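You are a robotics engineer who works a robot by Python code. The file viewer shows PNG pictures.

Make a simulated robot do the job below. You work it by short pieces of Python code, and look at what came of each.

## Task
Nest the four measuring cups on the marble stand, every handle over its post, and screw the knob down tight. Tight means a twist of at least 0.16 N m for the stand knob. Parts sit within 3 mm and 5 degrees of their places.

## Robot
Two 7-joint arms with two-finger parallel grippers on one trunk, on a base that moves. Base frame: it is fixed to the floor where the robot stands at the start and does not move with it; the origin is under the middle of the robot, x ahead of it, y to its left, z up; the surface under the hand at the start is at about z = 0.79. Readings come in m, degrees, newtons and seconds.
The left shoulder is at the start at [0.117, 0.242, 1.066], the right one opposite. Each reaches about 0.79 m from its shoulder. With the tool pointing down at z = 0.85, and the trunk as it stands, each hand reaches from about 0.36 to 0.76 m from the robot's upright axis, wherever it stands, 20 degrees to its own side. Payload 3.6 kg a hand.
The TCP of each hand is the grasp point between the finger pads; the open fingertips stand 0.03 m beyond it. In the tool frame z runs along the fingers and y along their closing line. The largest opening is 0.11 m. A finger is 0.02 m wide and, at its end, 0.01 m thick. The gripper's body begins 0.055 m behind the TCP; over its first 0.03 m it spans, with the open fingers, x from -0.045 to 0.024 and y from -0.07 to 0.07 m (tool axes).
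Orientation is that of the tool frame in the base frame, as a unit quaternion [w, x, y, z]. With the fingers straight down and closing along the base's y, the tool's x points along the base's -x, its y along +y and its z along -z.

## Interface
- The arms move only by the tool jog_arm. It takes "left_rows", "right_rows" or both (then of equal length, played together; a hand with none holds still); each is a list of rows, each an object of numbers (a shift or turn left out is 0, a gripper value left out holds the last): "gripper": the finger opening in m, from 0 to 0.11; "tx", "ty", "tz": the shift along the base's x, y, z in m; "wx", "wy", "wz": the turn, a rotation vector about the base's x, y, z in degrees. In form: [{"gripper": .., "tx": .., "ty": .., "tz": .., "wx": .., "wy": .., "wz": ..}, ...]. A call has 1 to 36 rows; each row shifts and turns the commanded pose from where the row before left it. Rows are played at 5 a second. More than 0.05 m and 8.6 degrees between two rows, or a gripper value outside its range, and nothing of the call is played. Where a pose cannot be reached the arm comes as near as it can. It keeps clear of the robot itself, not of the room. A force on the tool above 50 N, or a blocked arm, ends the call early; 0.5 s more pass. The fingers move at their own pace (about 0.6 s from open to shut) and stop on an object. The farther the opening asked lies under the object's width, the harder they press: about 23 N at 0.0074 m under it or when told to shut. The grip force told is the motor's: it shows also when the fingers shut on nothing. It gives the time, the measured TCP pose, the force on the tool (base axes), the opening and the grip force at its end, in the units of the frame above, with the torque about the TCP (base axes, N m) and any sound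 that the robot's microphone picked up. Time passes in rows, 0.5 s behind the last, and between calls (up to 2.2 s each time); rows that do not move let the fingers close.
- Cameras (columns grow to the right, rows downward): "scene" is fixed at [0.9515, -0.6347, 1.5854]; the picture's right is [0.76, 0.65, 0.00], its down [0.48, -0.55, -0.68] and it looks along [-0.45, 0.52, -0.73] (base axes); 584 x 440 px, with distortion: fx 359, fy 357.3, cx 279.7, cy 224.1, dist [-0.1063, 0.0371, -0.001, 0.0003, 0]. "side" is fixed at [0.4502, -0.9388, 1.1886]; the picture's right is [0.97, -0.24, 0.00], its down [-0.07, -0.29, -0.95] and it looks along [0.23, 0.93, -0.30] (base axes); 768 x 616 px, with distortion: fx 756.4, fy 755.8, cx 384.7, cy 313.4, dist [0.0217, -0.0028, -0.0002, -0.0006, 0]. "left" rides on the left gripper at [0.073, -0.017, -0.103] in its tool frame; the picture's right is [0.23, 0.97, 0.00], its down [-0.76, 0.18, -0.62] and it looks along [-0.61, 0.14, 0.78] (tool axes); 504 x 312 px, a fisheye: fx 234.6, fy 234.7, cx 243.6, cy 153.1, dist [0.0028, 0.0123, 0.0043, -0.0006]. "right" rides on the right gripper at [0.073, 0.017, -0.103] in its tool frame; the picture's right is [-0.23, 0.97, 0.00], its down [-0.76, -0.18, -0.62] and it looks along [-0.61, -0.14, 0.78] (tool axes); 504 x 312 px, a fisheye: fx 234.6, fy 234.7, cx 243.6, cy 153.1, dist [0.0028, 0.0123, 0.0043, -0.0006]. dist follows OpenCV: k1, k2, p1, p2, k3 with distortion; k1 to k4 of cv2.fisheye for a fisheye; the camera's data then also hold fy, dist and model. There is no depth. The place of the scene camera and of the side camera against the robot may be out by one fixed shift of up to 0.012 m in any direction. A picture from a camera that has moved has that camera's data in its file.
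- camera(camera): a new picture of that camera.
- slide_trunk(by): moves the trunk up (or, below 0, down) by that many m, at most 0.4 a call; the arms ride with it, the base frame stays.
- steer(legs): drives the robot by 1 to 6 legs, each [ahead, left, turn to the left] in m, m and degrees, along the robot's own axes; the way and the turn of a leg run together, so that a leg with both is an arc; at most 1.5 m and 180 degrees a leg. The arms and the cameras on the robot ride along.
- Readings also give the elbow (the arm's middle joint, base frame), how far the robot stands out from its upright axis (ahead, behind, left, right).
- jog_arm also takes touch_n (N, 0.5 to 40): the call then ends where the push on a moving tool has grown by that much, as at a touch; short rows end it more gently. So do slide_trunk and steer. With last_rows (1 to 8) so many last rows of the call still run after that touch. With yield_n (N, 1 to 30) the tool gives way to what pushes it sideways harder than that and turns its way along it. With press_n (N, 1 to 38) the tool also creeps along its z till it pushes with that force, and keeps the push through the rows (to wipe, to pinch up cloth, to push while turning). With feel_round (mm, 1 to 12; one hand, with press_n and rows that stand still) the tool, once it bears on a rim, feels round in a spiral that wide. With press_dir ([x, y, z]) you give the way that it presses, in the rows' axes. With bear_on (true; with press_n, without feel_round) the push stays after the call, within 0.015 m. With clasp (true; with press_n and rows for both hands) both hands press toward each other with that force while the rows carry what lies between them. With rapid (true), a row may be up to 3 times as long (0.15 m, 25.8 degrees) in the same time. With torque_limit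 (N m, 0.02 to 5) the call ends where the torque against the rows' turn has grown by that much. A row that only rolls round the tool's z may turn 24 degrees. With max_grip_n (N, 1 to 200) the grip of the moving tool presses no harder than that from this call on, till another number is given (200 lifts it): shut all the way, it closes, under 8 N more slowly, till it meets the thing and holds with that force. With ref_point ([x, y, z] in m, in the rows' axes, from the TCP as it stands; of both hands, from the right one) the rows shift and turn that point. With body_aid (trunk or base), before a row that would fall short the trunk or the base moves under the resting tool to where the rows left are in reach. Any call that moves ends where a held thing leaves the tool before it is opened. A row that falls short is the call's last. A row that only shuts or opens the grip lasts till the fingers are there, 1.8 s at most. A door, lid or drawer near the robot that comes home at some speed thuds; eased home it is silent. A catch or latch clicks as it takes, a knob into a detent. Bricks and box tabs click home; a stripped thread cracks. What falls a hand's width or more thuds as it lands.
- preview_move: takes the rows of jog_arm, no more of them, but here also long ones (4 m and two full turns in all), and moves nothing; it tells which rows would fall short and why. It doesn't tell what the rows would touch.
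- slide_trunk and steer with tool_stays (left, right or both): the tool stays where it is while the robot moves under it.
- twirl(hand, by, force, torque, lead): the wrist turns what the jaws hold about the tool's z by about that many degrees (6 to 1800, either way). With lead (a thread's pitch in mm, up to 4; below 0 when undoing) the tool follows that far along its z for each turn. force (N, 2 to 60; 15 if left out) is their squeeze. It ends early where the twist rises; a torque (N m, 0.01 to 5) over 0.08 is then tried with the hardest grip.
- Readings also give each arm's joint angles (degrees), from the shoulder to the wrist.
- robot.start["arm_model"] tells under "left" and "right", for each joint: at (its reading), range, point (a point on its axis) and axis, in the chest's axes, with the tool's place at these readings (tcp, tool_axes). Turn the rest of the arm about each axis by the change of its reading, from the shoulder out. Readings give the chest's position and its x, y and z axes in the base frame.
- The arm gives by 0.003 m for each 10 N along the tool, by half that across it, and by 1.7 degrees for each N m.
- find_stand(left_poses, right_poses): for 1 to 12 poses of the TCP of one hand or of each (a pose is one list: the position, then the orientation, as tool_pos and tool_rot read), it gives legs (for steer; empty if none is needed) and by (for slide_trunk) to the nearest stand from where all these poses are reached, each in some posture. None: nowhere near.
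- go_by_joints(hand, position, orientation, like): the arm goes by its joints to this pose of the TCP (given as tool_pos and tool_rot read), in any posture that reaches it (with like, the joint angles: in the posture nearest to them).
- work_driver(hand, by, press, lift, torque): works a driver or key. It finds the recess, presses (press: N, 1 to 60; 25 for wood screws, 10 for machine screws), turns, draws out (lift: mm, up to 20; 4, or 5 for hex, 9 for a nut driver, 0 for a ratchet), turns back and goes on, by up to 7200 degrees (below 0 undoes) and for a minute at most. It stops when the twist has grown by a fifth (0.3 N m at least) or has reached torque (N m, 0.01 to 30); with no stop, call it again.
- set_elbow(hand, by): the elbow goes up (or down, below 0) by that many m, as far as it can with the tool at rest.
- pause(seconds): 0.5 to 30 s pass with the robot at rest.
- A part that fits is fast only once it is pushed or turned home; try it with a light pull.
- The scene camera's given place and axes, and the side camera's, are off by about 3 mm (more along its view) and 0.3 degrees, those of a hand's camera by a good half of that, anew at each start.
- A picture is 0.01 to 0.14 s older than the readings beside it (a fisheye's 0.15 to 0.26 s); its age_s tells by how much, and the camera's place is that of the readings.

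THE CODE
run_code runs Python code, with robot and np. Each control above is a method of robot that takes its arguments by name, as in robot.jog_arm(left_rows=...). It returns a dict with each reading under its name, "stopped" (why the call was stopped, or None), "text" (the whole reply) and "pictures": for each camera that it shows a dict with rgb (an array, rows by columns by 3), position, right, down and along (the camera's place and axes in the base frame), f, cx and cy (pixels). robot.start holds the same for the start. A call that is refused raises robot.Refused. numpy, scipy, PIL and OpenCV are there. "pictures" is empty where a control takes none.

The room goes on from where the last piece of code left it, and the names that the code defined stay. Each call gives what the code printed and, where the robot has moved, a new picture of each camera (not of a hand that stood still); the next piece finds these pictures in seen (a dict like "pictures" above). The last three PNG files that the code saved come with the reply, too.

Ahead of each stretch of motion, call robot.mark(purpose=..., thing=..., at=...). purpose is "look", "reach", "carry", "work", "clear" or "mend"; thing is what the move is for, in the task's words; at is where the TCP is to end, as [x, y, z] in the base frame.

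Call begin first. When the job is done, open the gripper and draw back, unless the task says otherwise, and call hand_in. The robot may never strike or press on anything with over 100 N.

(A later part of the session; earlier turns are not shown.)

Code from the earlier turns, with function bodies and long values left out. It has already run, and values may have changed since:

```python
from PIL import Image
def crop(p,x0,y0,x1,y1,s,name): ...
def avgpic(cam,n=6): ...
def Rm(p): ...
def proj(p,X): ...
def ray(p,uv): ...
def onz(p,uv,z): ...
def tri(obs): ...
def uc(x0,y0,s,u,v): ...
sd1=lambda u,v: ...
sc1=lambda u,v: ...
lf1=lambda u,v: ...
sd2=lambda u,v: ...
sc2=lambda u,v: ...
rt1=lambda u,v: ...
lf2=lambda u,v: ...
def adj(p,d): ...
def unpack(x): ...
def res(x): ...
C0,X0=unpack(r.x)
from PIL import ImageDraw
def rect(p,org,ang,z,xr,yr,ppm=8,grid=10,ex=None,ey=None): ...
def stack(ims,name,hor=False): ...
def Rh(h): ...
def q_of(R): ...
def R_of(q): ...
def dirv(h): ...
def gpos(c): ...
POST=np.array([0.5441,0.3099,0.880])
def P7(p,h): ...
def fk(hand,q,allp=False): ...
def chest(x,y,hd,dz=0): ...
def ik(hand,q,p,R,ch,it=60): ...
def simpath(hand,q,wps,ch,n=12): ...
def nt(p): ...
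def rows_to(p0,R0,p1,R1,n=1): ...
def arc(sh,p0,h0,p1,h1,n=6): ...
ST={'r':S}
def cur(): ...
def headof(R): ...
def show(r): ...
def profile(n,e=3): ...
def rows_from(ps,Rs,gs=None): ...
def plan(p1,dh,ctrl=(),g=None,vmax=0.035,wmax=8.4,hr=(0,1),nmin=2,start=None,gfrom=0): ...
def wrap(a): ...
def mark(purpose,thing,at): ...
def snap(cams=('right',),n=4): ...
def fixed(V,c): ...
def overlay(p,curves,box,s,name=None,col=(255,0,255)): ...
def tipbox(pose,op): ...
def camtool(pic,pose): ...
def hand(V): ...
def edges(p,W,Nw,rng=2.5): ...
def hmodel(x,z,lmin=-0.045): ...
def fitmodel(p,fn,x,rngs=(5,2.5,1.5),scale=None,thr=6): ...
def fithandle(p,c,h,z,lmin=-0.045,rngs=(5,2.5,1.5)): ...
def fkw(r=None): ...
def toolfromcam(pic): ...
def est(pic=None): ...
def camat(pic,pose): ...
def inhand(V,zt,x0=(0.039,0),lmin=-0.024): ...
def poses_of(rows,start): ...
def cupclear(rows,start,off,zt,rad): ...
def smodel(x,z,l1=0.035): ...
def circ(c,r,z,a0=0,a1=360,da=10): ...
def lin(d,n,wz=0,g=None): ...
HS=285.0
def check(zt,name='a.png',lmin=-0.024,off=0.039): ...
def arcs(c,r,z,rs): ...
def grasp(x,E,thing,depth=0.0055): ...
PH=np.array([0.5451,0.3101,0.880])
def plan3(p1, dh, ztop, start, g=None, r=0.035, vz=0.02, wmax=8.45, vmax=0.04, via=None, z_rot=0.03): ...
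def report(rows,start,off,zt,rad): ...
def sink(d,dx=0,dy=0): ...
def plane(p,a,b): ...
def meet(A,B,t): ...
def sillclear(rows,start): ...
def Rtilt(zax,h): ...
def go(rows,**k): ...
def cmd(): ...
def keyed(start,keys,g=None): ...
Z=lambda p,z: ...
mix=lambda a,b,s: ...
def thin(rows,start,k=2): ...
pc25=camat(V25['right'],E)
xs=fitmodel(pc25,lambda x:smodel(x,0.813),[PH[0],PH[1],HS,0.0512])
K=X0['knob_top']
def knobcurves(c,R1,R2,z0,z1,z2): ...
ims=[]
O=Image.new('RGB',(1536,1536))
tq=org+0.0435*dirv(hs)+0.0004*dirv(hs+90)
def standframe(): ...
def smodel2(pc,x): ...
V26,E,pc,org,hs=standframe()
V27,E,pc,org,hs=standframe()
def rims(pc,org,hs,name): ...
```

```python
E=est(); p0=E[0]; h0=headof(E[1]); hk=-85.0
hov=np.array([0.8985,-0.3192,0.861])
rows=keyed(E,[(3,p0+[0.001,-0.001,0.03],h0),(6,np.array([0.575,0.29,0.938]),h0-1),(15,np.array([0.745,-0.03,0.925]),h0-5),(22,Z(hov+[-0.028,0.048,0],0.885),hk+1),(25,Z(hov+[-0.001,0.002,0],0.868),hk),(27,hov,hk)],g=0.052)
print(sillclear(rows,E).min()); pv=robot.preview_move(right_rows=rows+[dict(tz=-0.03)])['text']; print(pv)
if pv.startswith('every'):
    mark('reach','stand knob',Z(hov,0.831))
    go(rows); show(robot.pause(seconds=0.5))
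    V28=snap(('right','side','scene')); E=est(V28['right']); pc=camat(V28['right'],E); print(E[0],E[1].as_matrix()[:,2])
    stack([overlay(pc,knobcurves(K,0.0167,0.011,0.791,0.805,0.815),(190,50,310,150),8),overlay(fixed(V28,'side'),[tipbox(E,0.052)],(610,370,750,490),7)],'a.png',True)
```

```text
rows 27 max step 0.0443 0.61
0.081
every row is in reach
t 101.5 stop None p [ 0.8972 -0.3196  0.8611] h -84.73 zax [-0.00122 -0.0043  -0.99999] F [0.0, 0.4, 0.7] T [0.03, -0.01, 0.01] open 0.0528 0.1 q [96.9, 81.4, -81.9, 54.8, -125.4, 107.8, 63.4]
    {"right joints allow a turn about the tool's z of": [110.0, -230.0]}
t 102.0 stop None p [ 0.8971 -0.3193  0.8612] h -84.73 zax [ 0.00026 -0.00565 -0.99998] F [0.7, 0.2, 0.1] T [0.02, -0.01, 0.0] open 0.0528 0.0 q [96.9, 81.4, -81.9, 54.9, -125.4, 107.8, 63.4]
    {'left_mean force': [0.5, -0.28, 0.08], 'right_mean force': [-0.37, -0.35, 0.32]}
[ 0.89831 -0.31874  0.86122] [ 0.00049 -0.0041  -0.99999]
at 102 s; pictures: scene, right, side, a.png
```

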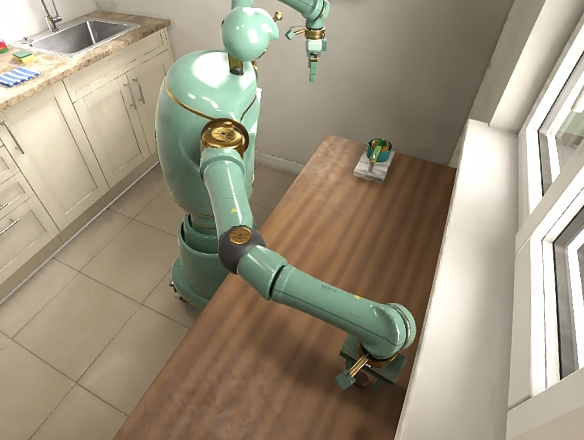

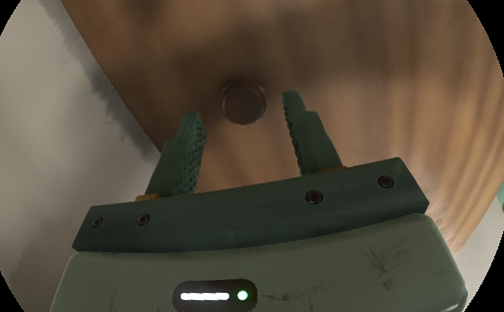

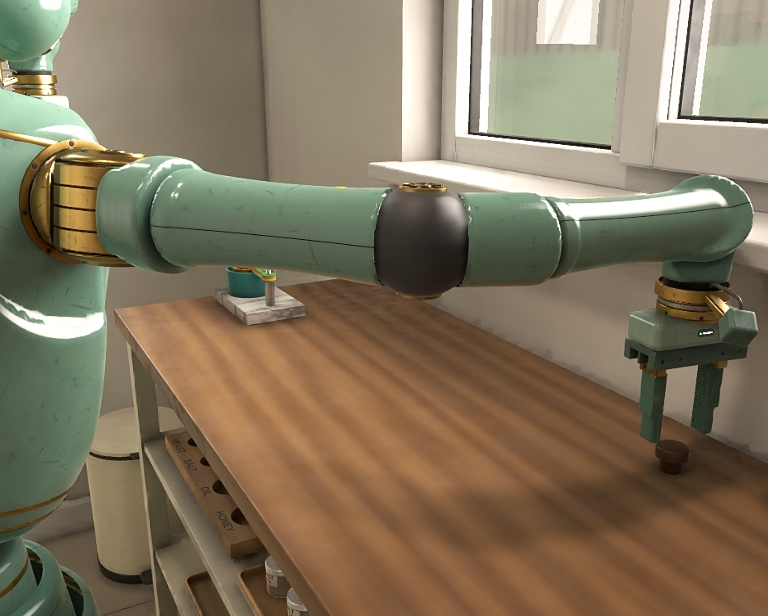

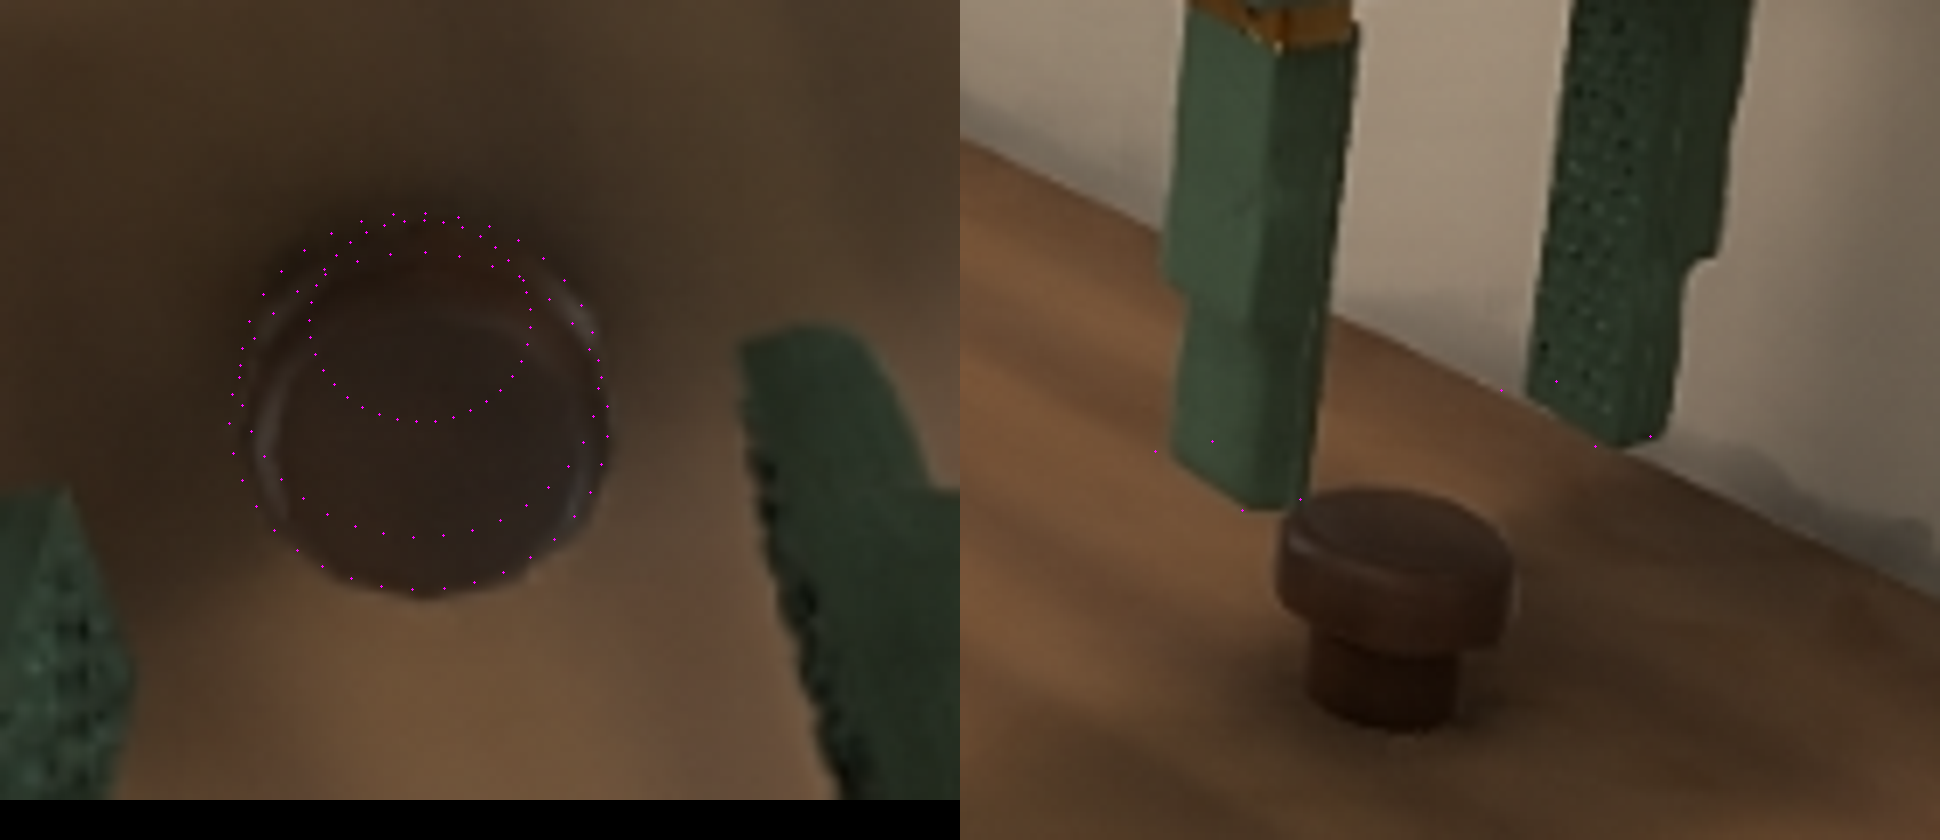

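```python
def torus_sil(p,c,R,f,zc,angs):
    W=[];N=[]
    for a_ in angs:
        d=dirv(a_); C=np.array([c[0],c[1],zc])+(R-f)*d; v=C-p['position']; ph=np.arctan2(v@d,-v[2])
        W.append(C+f*(np.cos(ph)*d+np.array([0,0,np.sin(ph)]))); N.append(d)
    return np.array(W),np.array(N)
def azof(p,c): v=np.array(c[:2])-p['position'][:2]; return np.degrees(np.arctan2(v[1],v[0]))
def cat(*m): return np.concatenate([k[0] for k in m]),np.concatenate([k[1] for k in m])
sd=C0['side']; az=azof(sd,K)
def km(x):
    c=K+x[0]*dirv(az-90)
    return cat(torus_sil(sd,c,x[1],0.0025,x[2]-0.0025,az+np.r_[-89.5,-89,-88,-86,np.arange(-84,85,4),86,88,89,89.5]),torus_sil(sd,c,x[1],0.001,x[3]+0.001,az+np.r_[np.arange(91,125,3),-np.arange(91,125,3)]),torus_sil(sd,c,x[4],0.0003,x[5],az+np.r_[np.arange(91,200,4),266,269]))
xk=fitmodel(sd,km,[0,0.0167,0.817,0.805,0.011,0.7905],rngs=(2,1),thr=3); print(xk)
def bright(p,g=3.0):
    q=dict(p); q['rgb']=np.clip(255*(p['f32']*g/255)**0.9,0,255).astype(np.uint8); return q
Vk=snap(('right',),12); pc=camat(Vk['right'],E); az2=azof(pc,K); RK=xk[0][1]; ZK=xk[0][2]
f2=lambda x:torus_sil(pc,x,x[2],0.0025,ZK-0.0025,az2+np.arange(-88,89,4))
x2=fitmodel(pc,f2,[K[0],K[1],RK],rngs=(2.5,1.5),thr=3); print(x2,'rel tool',E[1].inv().apply(np.r_[x2[0][:2],0.811]-E[0]))
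stack([overlay(bright(pc),[f2(x2[0])[0],circ(x2[0],RK,xk[0][3])[0]],(205,65,285,140),11),overlay(bright(sd,1.8),[km(xk[0])[0]],(645,430,700,485),15)],'a.png',True)
```

```text
(array([0.00007, 0.01646, 0.81701, 0.80497, 0.01073, 0.78998]), 0.10317106723718787, 105)
(array([ 0.89793, -0.31758,  0.0158 ]), 0.2332342835275027, 45) rel tool [-0.0014   0.00028  0.05021]
at 102 s; pictures: a.png
```

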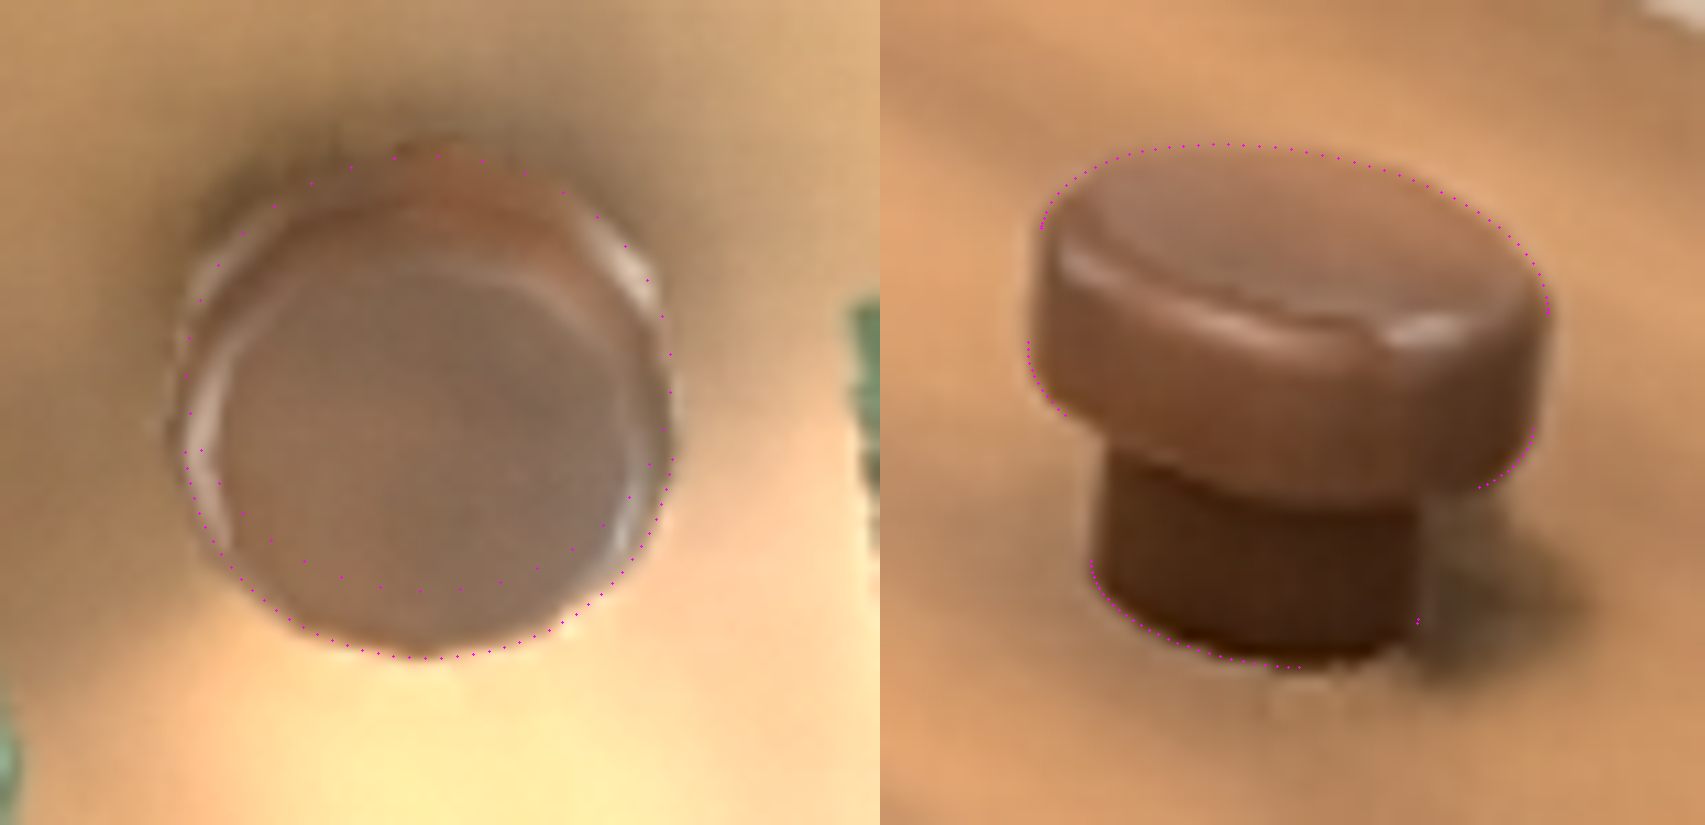

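```python
gk=np.array([0.8981,-0.3177,0.831])
go(plan(gk,0,g=0.044,start=E,vmax=0.009)); show(robot.pause(seconds=0.5))
V29=snap(('right','side'),10); E=est(V29['right']); pc=camat(V29['right'],E); print(E[0],E[1].as_matrix()[:,2]); az2=azof(pc,K)
f2=lambda x:torus_sil(pc,x,0.0163,0.0025,ZK-0.0025,az2+np.arange(-80,81,4))
x3=fitmodel(pc,f2,gk[:2],rngs=(2.5,1.5),thr=3); print(x3,'rel tool',E[1].inv().apply(np.r_[x3[0][:2],0.811]-E[0]))
stack([overlay(bright(pc),[f2(x3[0])[0],circ(x3[0],RK,xk[0][3])[0],tipbox(E,0.044)],(195,75,300,170),9),overlay(bright(fixed(V29,'side'),1.8),[tipbox(E,0.044)],(630,410,715,490),11)],'a.png',True)
rect(bright(pc),E[0],headof(E[1]),0.816,(-28,28),(-28,28),ppm=14,grid=4).save('b.png')
```

```text
t 103.7 stop None p [ 0.8965 -0.3188  0.8315] h -84.81 zax [ 0.00565  0.00026 -0.99998] F [0.3, 0.5, 0.3] T [0.02, -0.02, 0.02] open 0.0438 0.0 q [91.6, 81.3, -82.0, 55.0, -119.5, 100.7, 66.8]
    {"right joints allow a turn about the tool's z of": [100.0, -240.0]}
t 104.2 stop None p [ 0.8964 -0.3188  0.8315] h -84.81 zax [ 0.00565  0.00026 -0.99998] F [-0.8, -0.2, 1.0] T [0.02, -0.02, 0.04] open 0.0438 0.0 q [91.6, 81.3, -82.0, 55.0, -119.5, 100.7, 66.8]
    {'left_mean force': [0.03, 0.06, 0.46], 'right_mean force': [-0.24, -0.11, 0.19]}
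[ 0.89766 -0.31836  0.83095] [ 0.00626  0.00135 -0.99998]
(array([ 0.898 , -0.3188]), 0.4801100702646578, 41) rel tool [ 0.00048 -0.00017  0.01995]
at 104 s; pictures: scene, right, side, a.png, b.png
```

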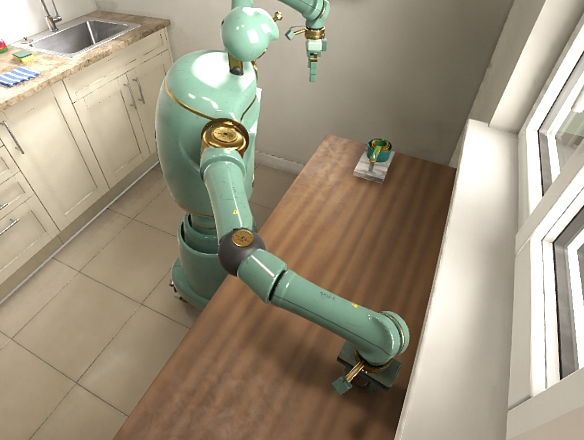

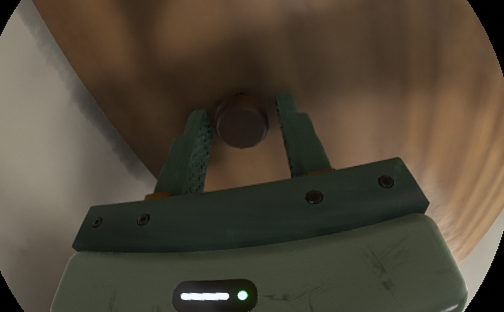

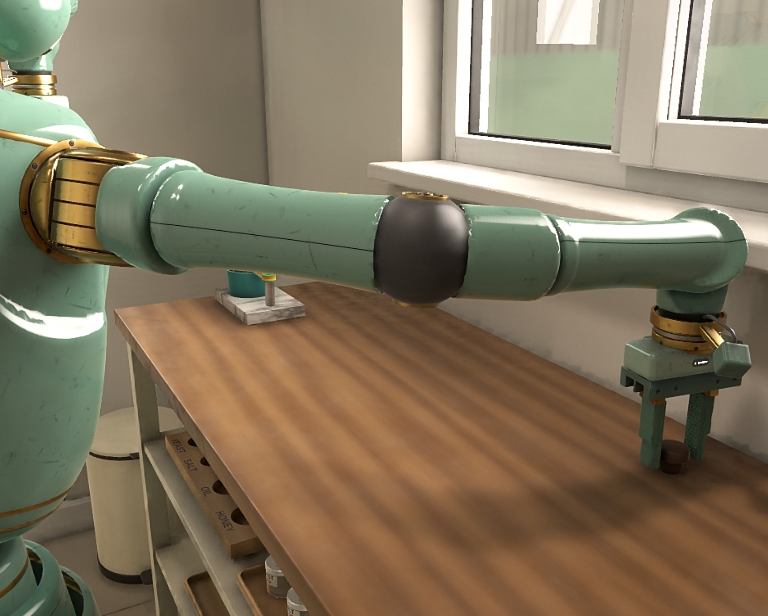

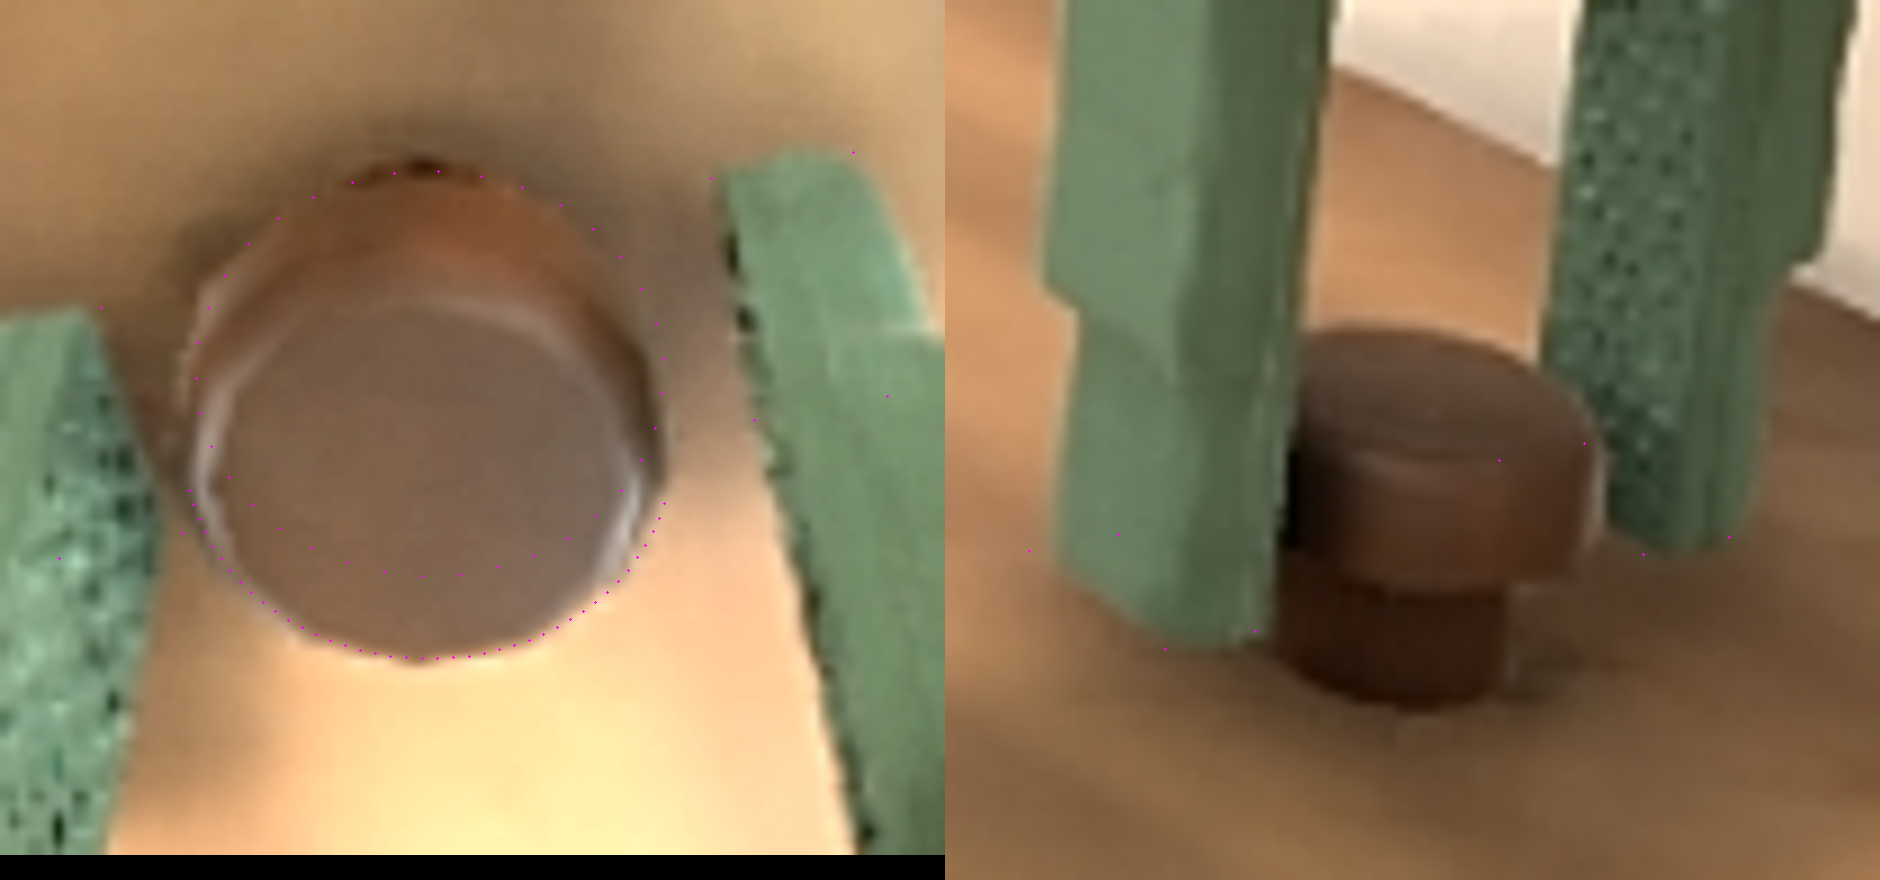

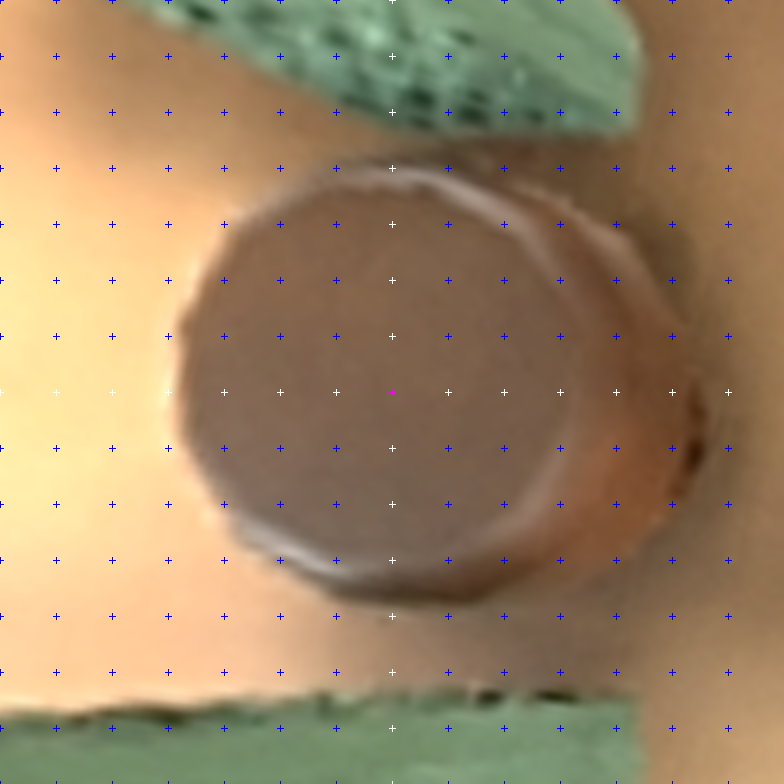

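```python
go([dict(gripper=0.0)],max_grip_n=20)
V30=snap(('right','side'),8); E=est(V30['right']); p0=E[0]; h0=headof(E[1]); print(E[0],E[1].as_matrix()[:,2])
hv=np.array([0.5453,0.3104,0.929]); h1=105
rows=keyed(E,[(2,p0+[-0.002,0.002,0.016],h0),(6,np.array([0.835,-0.225,0.885]),h0+22),(15,np.array([0.70,0.01,0.925]),h0+89),(25,Z(hv+[0.03,-0.055,0],0.945),h1-25),(29,Z(hv,0.939),h1-1),(32,hv,h1)])
print(sillclear(rows,E)); pv=robot.preview_move(right_rows=rows)['text']; print(pv)
if pv.startswith('every') and ST['r']['right_opening']>0.028 and sillclear(rows,E).min()>0.02:
    mark('carry','stand knob',Z(hv,0.918))
    go(rows); show(robot.pause(seconds=0.5))
    V31=snap(('right','side','scene','left'),8)
    stack([overlay(V31['right'],[],(160,40,340,190),6),overlay(V31['side'],[],(230,225,305,315),10)],'a.png',True)
    stack([overlay(bright(V30['right']),[],(195,75,300,170),8),overlay(V31['right'],[],(195,75,300,170),8)],'b.png',True)
```

```text
t 105.3 stop None p [ 0.896  -0.3182  0.8309] h -84.81 zax [ 0.00418  0.00161 -0.99999] F [-0.1, 0.3, 0.1] T [-0.05, 0.02, 0.02] open 0.0324 18.4 q [91.6, 81.2, -81.9, 54.8, -119.5, 100.9, 66.7]
    {'left_mean force': [0.1, 0.02, -0.05], 'right_mean force': [0.39, -0.17, -0.07], "right joints allow a turn about the tool's z of": [100.0, -240.0]}
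[ 0.89758 -0.31782  0.83075] [ 0.00434  0.00265 -0.99999]
rows 32 max step 0.0364 7.91
[0.086 0.084 0.084 0.085 0.086 0.083 0.08  0.077 0.073 0.07  0.068 0.066 0.066 0.068 0.071 0.076 0.082 0.089 0.095 0.102 0.11  0.12  0.13  0.142 0.154 0.168
 0.183 0.196 0.201 0.202 0.202 0.202]
every row is in reach
t 112.1 stop None p [0.5451 0.3107 0.9287] h 104.79 zax [ 0.00281  0.00036 -1.     ] F [-1.1, -0.7, -0.2] T [0.0, 0.01, 0.03] open 0.0324 18.4 q [114.9, 6.0, -93.5, 73.3, -116.2, 109.9, -33.5]
    {"right joints allow a turn about the tool's z of": [220.0, -140.0]}
t 112.6 stop None p [0.5452 0.3107 0.9287] h 104.70 zax [ 0.  0. -1.] F [0.2, -0.8, -0.3] T [0.03, -0.03, 0.0] open 0.0324 17.9 q [114.9, 6.1, -93.5, 73.3, -116.2, 109.9, -33.5]
    {'left_mean force': [-0.2, -0.14, 0.34], 'right_mean force': [-0.09, 0.07, -0.11]}
at 113 s; pictures: scene, right, side, a.png, b.png
```

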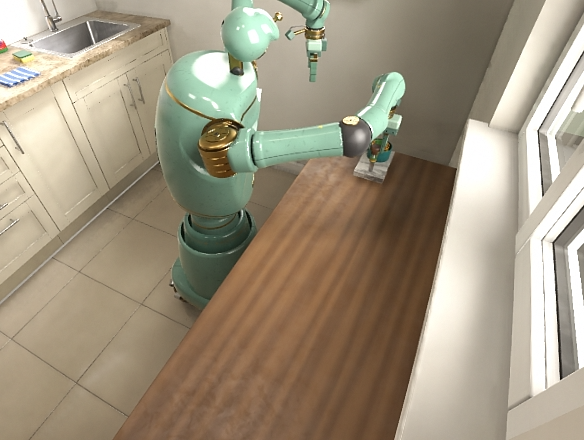

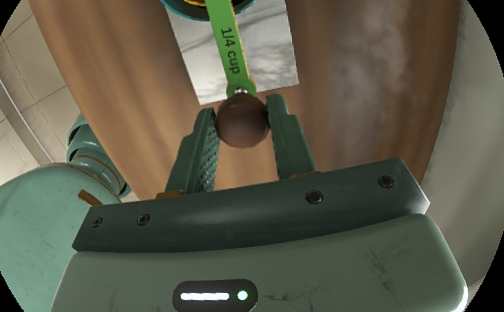

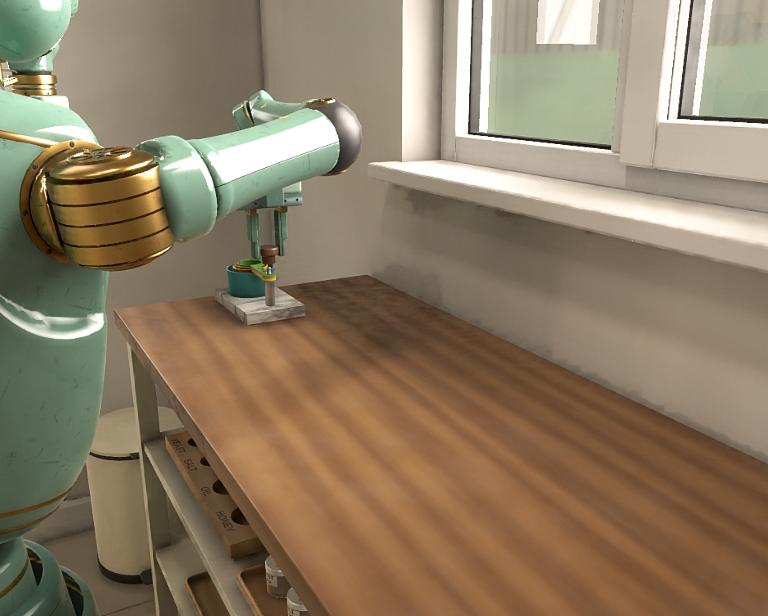

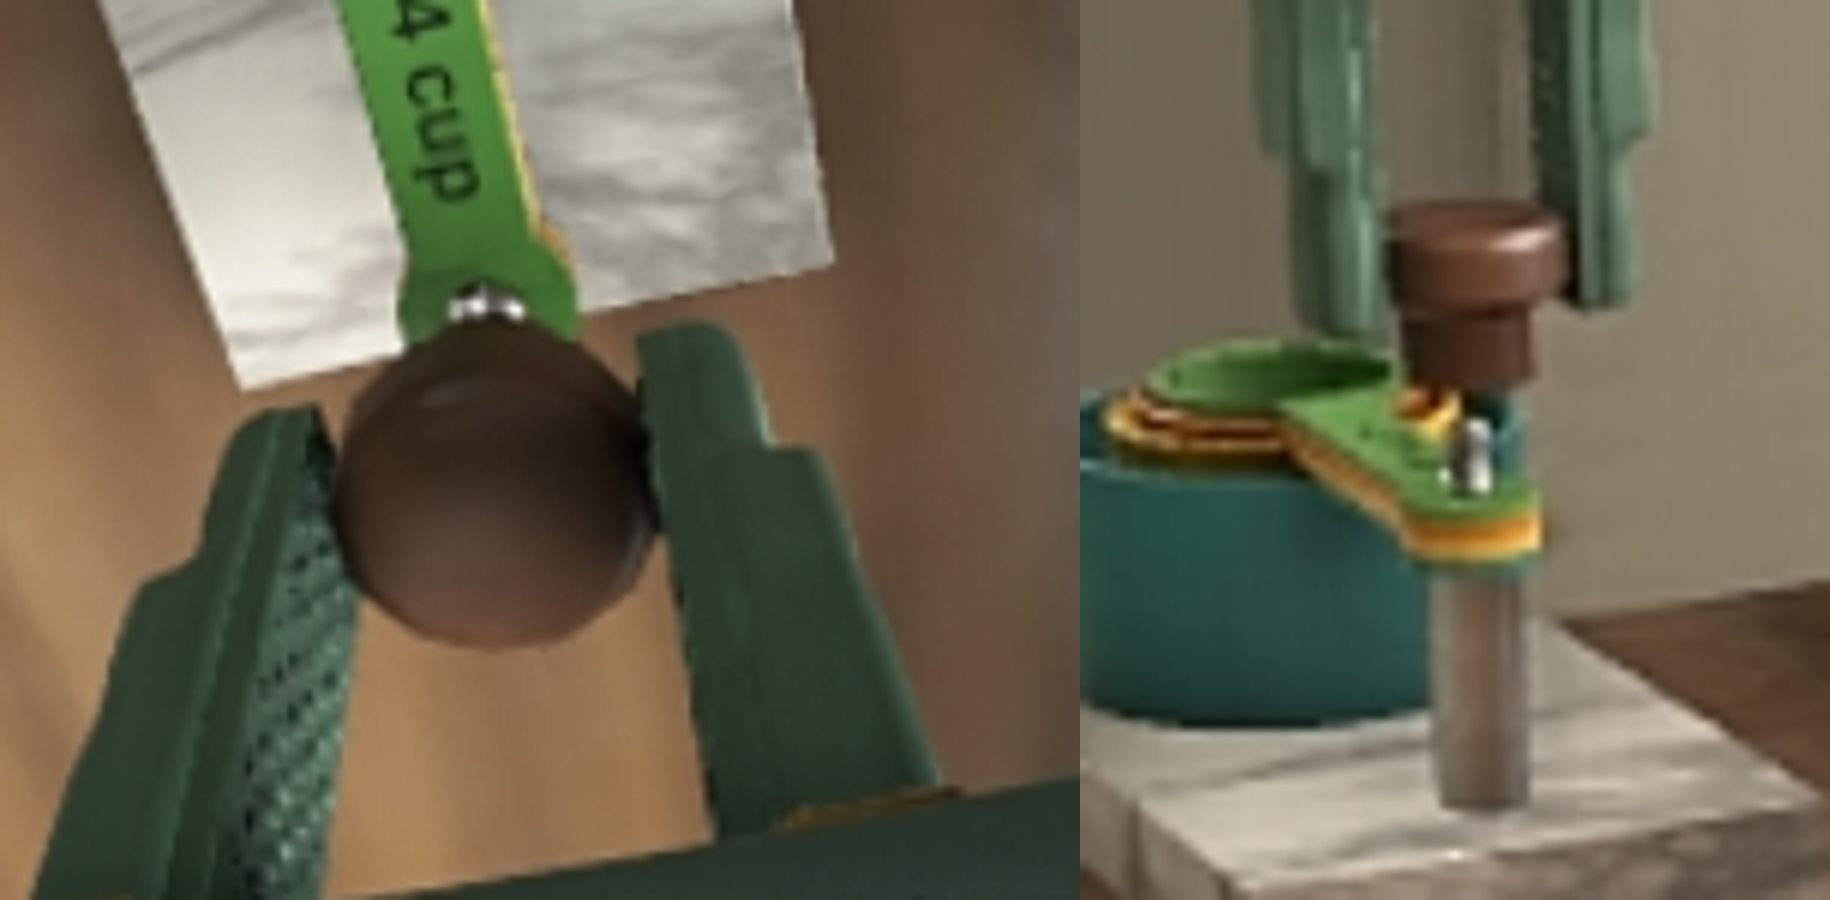

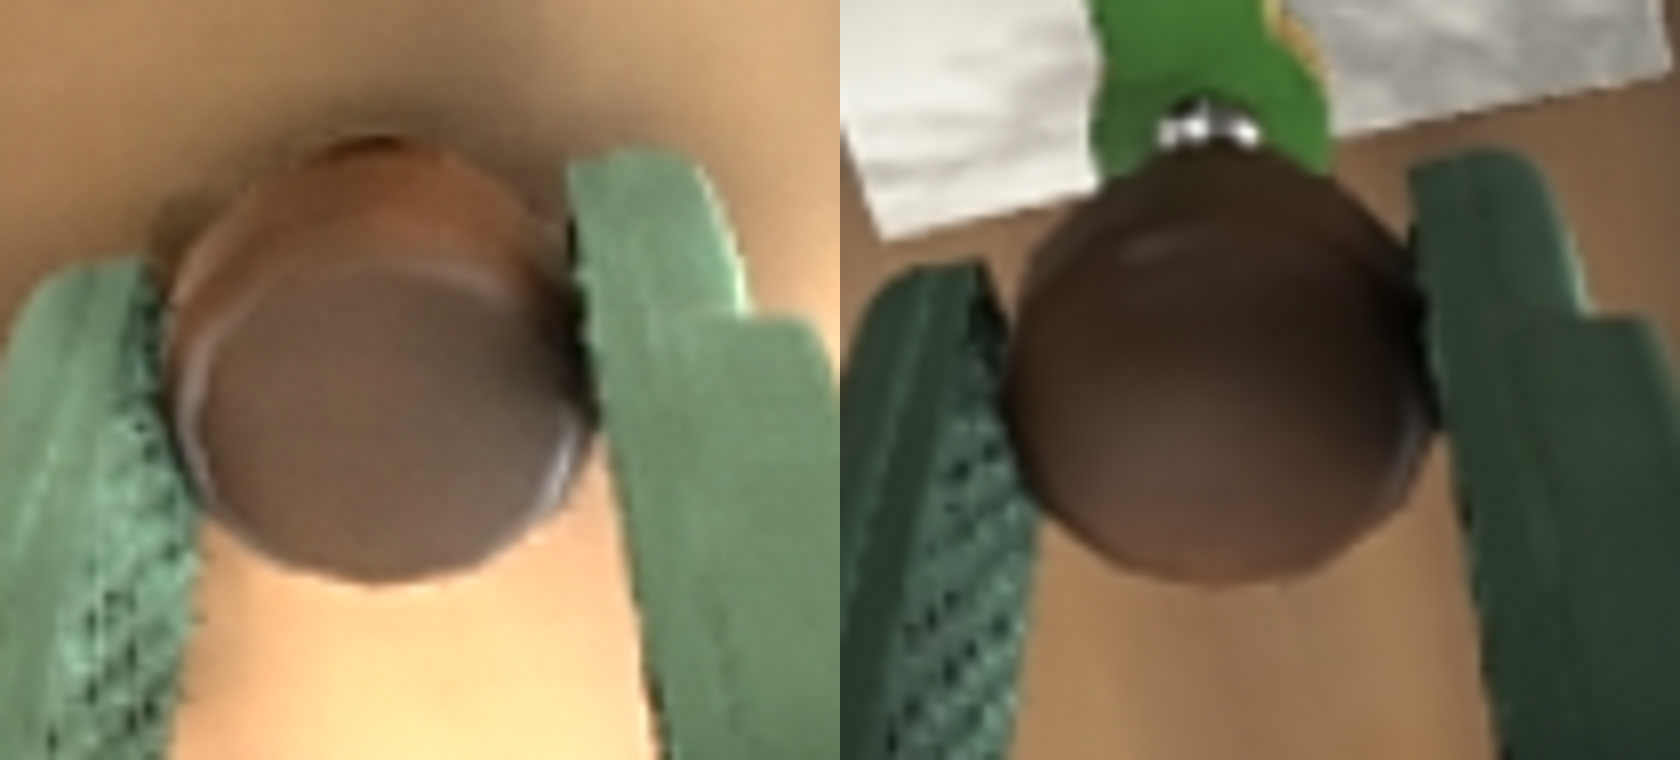

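```python
E=est(V31['right']); pc=camat(V31['right'],E); print(E[0],E[1].as_matrix()[:,2])
def smodel3(x):
    cx,cy,h,w=x; ex=dirv(h); ey=dirv(h+90); c=np.array([cx,cy,0.813]); W=[];N=[]
    for l in np.arange(-0.05,0.024,0.002):
        for s in(-1,1): W.append(c+l*ex+s*w*ey); N.append(s*ey)
    for l in np.r_[np.arange(-0.048,-0.028,0.002),np.arange(0.014,0.049,0.002)]: W.append(c+0.027*ex+l*ey); N.append(ex)
    return np.array(W),np.array(N)
def knobcheck(V):
    E=est(V['right']); pc=camat(V['right'],E)
    xs=fitmodel(pc,smodel3,[PH[0],PH[1],HS,0.0516]); az2=azof(pc,PH); zk=E[0][2]-0.0138
    f2=lambda x:torus_sil(pc,x,0.0163,0.0025,zk-0.0025,az2+np.arange(-50,51,4))
    x3=fitmodel(pc,f2,E[0][:2],rngs=(2.5,1.5),thr=3)
    post=xs[0][:2]+[-.0001,-.0003]
    print('stand',xs); print('knob',x3,'in tool',E[1].inv().apply(np.r_[x3[0],zk]-E[0])*1e3)
    print('post-axis mm',(post-(E[0]+E[1].apply([0,0,0.04]))[:2])*1e3,'post-knob',(post-x3[0])*1e3)
    return E,pc,post,xs,x3
E,pc,post,xs,x3=knobcheck(V31)
sd=fixed(V31,'side'); zk=E[0][2]-0.0138
a=overlay(pc,[smodel3(xs[0])[0],circ(post,0.0046,0.867)[0],circ(post,0.0115,0.867)[0]],(190,60,305,125),10)
b=overlay(sd,[circ(POST,0.0165,zk-0.002)[0],circ(POST,0.0108,zk-0.0265)[0],circ(POST,0.0075,0.813)[0],circ(POST,0.004,0.88,da=30)[0]],(248,238,292,310),14)
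stack([a,b],'a.png',True)
azs=azof(sd,POST); rt=dirv(azs-90)
def vert(c,r,z0,z1,sides=(-1,1)):
    zs=np.arange(z0,z1,0.001); W=np.array([np.r_[c[:2],z]+s*r*rt for s in sides for z in zs]); N=np.array([s*rt for s in sides for z in zs]); return W,np.array([N,np.tile([0,0,1.],(len(N),1))])
print('side: post',fitmodel(sd,lambda x:vert(POST+x[0]*rt,x[1],0.817,0.835),[0,0.0075],rngs=(1.5,1)))
print('side: neck',fitmodel(sd,lambda x:vert(POST+x[0]*rt,x[1],zk-0.024,zk-0.016),[0,0.0108],rngs=(1.5,1)))
```

```text
[0.54565 0.31057 0.92843] [ 0.00086 -0.00067 -1.     ]
stand (array([  0.54466,   0.31374, 285.12824,   0.05184]), 0.1054410142679518, 104)
knob (array([0.54515, 0.31095]), 0.12232704833853303, 26) in tool [ 0.50778 -0.40076 13.7993 ]
post-axis mm [-1.1208   2.88785] post-knob [-0.58159  2.48088]
side: post (array([-0.00078,  0.00818]), 0.08866761973475913, 38)
side: neck (array([0.00018, 0.01082]), 0.010242280793981824, 18)
at 113 s; pictures: a.png
```

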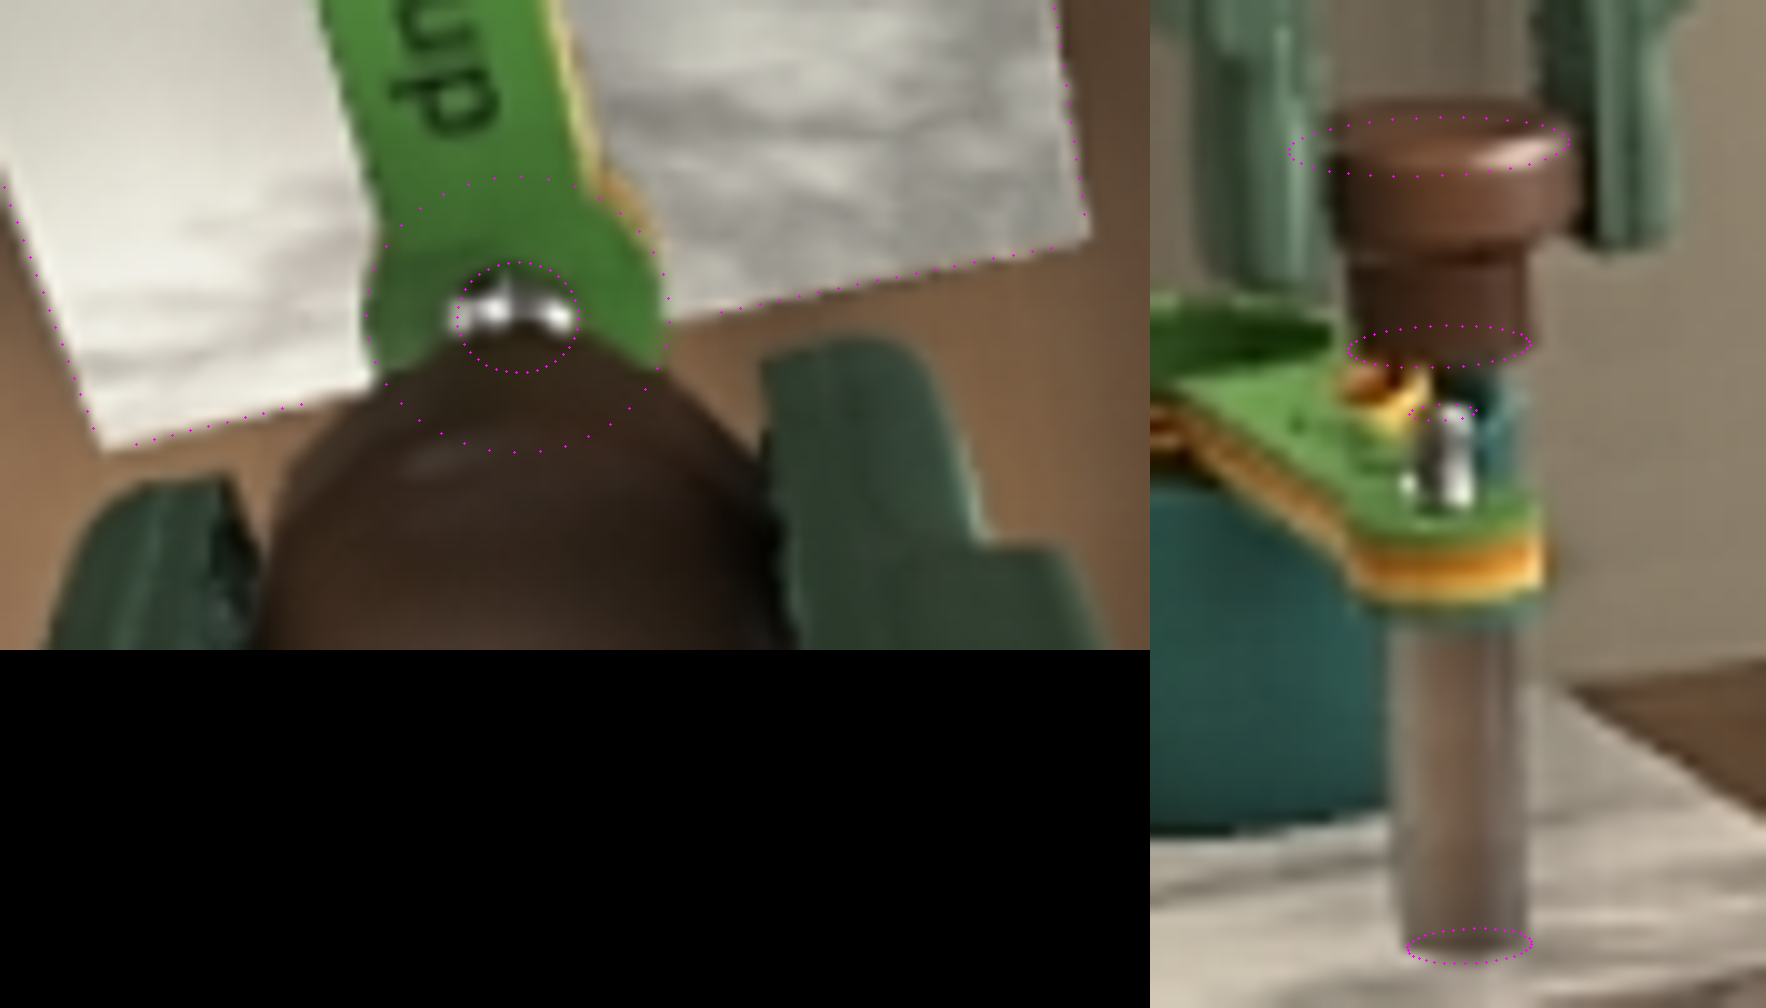

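```python
rows=[dict(tx=-0.0004,ty=0.0007,tz=-0.002),dict(tx=-0.0004,ty=0.0007,tz=-0.0025),dict(tz=-0.002)]+[dict(tz=-0.001)]*12
r=go(rows,touch_n=3)
show(robot.pause(seconds=0.6))
V32=snap(('right','side'),6); E,pc,post,xs,x3=knobcheck(V32)
def knobpics(V,E,name='a.png'):
    sd=fixed(V,'side'); zk=E[0][2]-0.0138
    stack([overlay(V['right'],[],(185,60,305,170),9),overlay(sd,[circ(POST,0.0108,zk-0.0265,180,360)[0],circ(POST,0.004,0.88,da=30)[0]],(228,238,300,310),14)],name,True)
knobpics(V32,E)
```

```text
t 115.6 stop stopped in row 13 (right hand): the force on the tool changed by as much as was asked; the commanded pose now lies on the row's line, as far along as the tool got p [0.5433 0.3124 0.9148] h 104.70 zax [ 0.0028   0.00036 -1.     ] F [0.5, 1.5, -1.7] T [0.05, -0.02, -0.03] open 0.0324 18.2 q [113.5, 5.8, -93.8, 73.4, -116.8, 108.5, -32.5]
    {"right joints allow a turn about the tool's z of": [220.0, -140.0], 'stopped in row 13 (right hand)': "the force on the tool changed by as much as was asked; the commanded pose now lies on the row's line, as far along as the tool got"}
t 116.2 stop None p [0.5433 0.3124 0.9148] h 104.70 zax [ 0.0028   0.00036 -1.     ] F [1.0, 0.2, -0.7] T [0.02, -0.01, 0.03] open 0.0324 18.1 q [113.5, 5.8, -93.8, 73.4, -116.8, 108.5, -32.5]
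    {'left_mean force': [0.01, 0.18, -0.38], 'right_mean force': [0.95, 1.07, -0.92]}
stand (array([  0.54375,   0.31469, 284.80544,   0.05171]), 0.15164159243431102, 104)
knob (array([0.54387, 0.31215]), 0.11376766625813325, 26) in tool [ 0.64369 -0.35371 13.79879]
post-axis mm [-0.79788  2.77342] post-knob [-0.21951  2.2474 ]
at 116 s; pictures: scene, right, side
```

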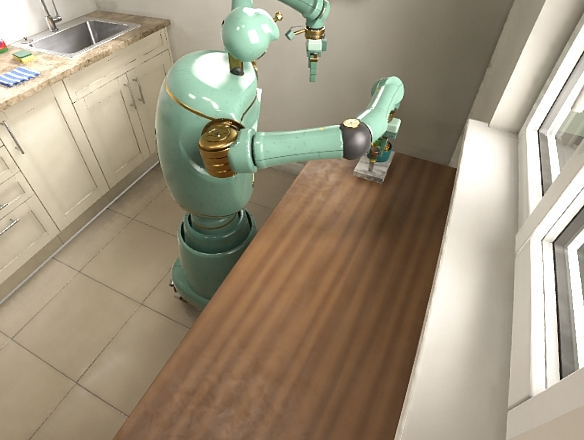

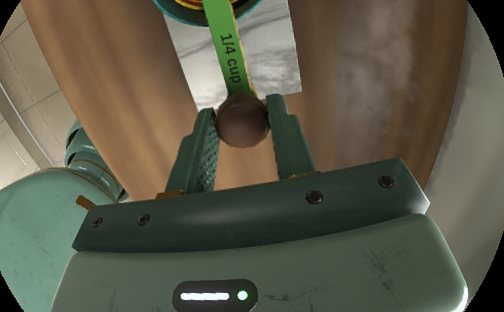

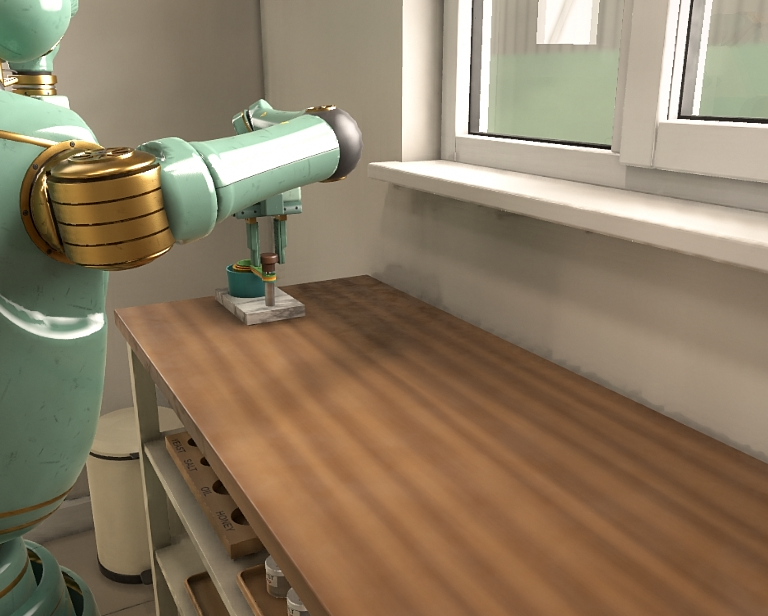

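```python
print(r['text'])
knobpics(V32,E,'k1.png')
stack([overlay(V['side'],[],(210,260,310,330),8) for V in (V31,V32)],'k2.png',True)
show(robot.pause(seconds=1.0))
```

```text
clock: 115.6
left_tool_pos: [0.2032, 0.41, 1.0538]
left_tool_rot: [0.0, -0.34, 0.94, 0.001]
left_ft_force: [-0.7, 0.8, 0.1]
left_wrist_torque: [0.01, 0.0, 0.02]
left_opening: 0.11
left_finger_force: 0.1
left_joint angles: [20.9, 135.1, 14.2, 128.8, 164.1, -90.8, 63.5]
left_elbow: [-0.0803, 0.3738, 1.2914]
right_tool_pos: [0.5433, 0.3124, 0.9148]
right_tool_rot: [0.001, 0.611, 0.792, 0.001]
right_ft_force: [0.5, 1.5, -1.7]
right_wrist_torque: [0.05, -0.02, -0.03]
right_opening: 0.0324
right_finger_force: 18.2
right_joint angles: [113.5, 5.8, -93.8, 73.4, -116.8, 108.5, -32.5]
right_elbow: [0.6001, 0.0299, 1.1066]
right joints allow a turn about the tool's z of: [220.0, -140.0]
trunk travel left (down, up): [-0.183, 0.58]
robot x, y, heading: [0.1133, -0.0556, 39.7]
stands out: [0.638, 0.328, 0.534, 0.308]
chest position: [0.1898, 0.005, 1.0688]
chest axes: [[0.7403, 0.6147, -0.2722], [-0.6389, 0.7693, -0.0002], [0.2093, 0.174, 0.9623]]
stopped in row 13 (right hand): the force on the tool changed by as much as was asked; the commanded pose now lies on the row's line, as far along as the tool got
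t 117.2 stop None p [0.5433 0.3124 0.9148] h 104.70 zax [ 0.0028   0.00036 -1.     ] F [0.9, 1.0, -1.2] T [0.08, -0.02, 0.01] open 0.0324 18.4 q [113.5, 5.8, -93.8, 73.4, -116.8, 108.5, -32.5]
    {'left_mean force': [0.13, -0.03, -0.02], 'right_mean force': [0.98, 0.72, -1.14]}
at 117 s; pictures: scene, side, k2.png
```

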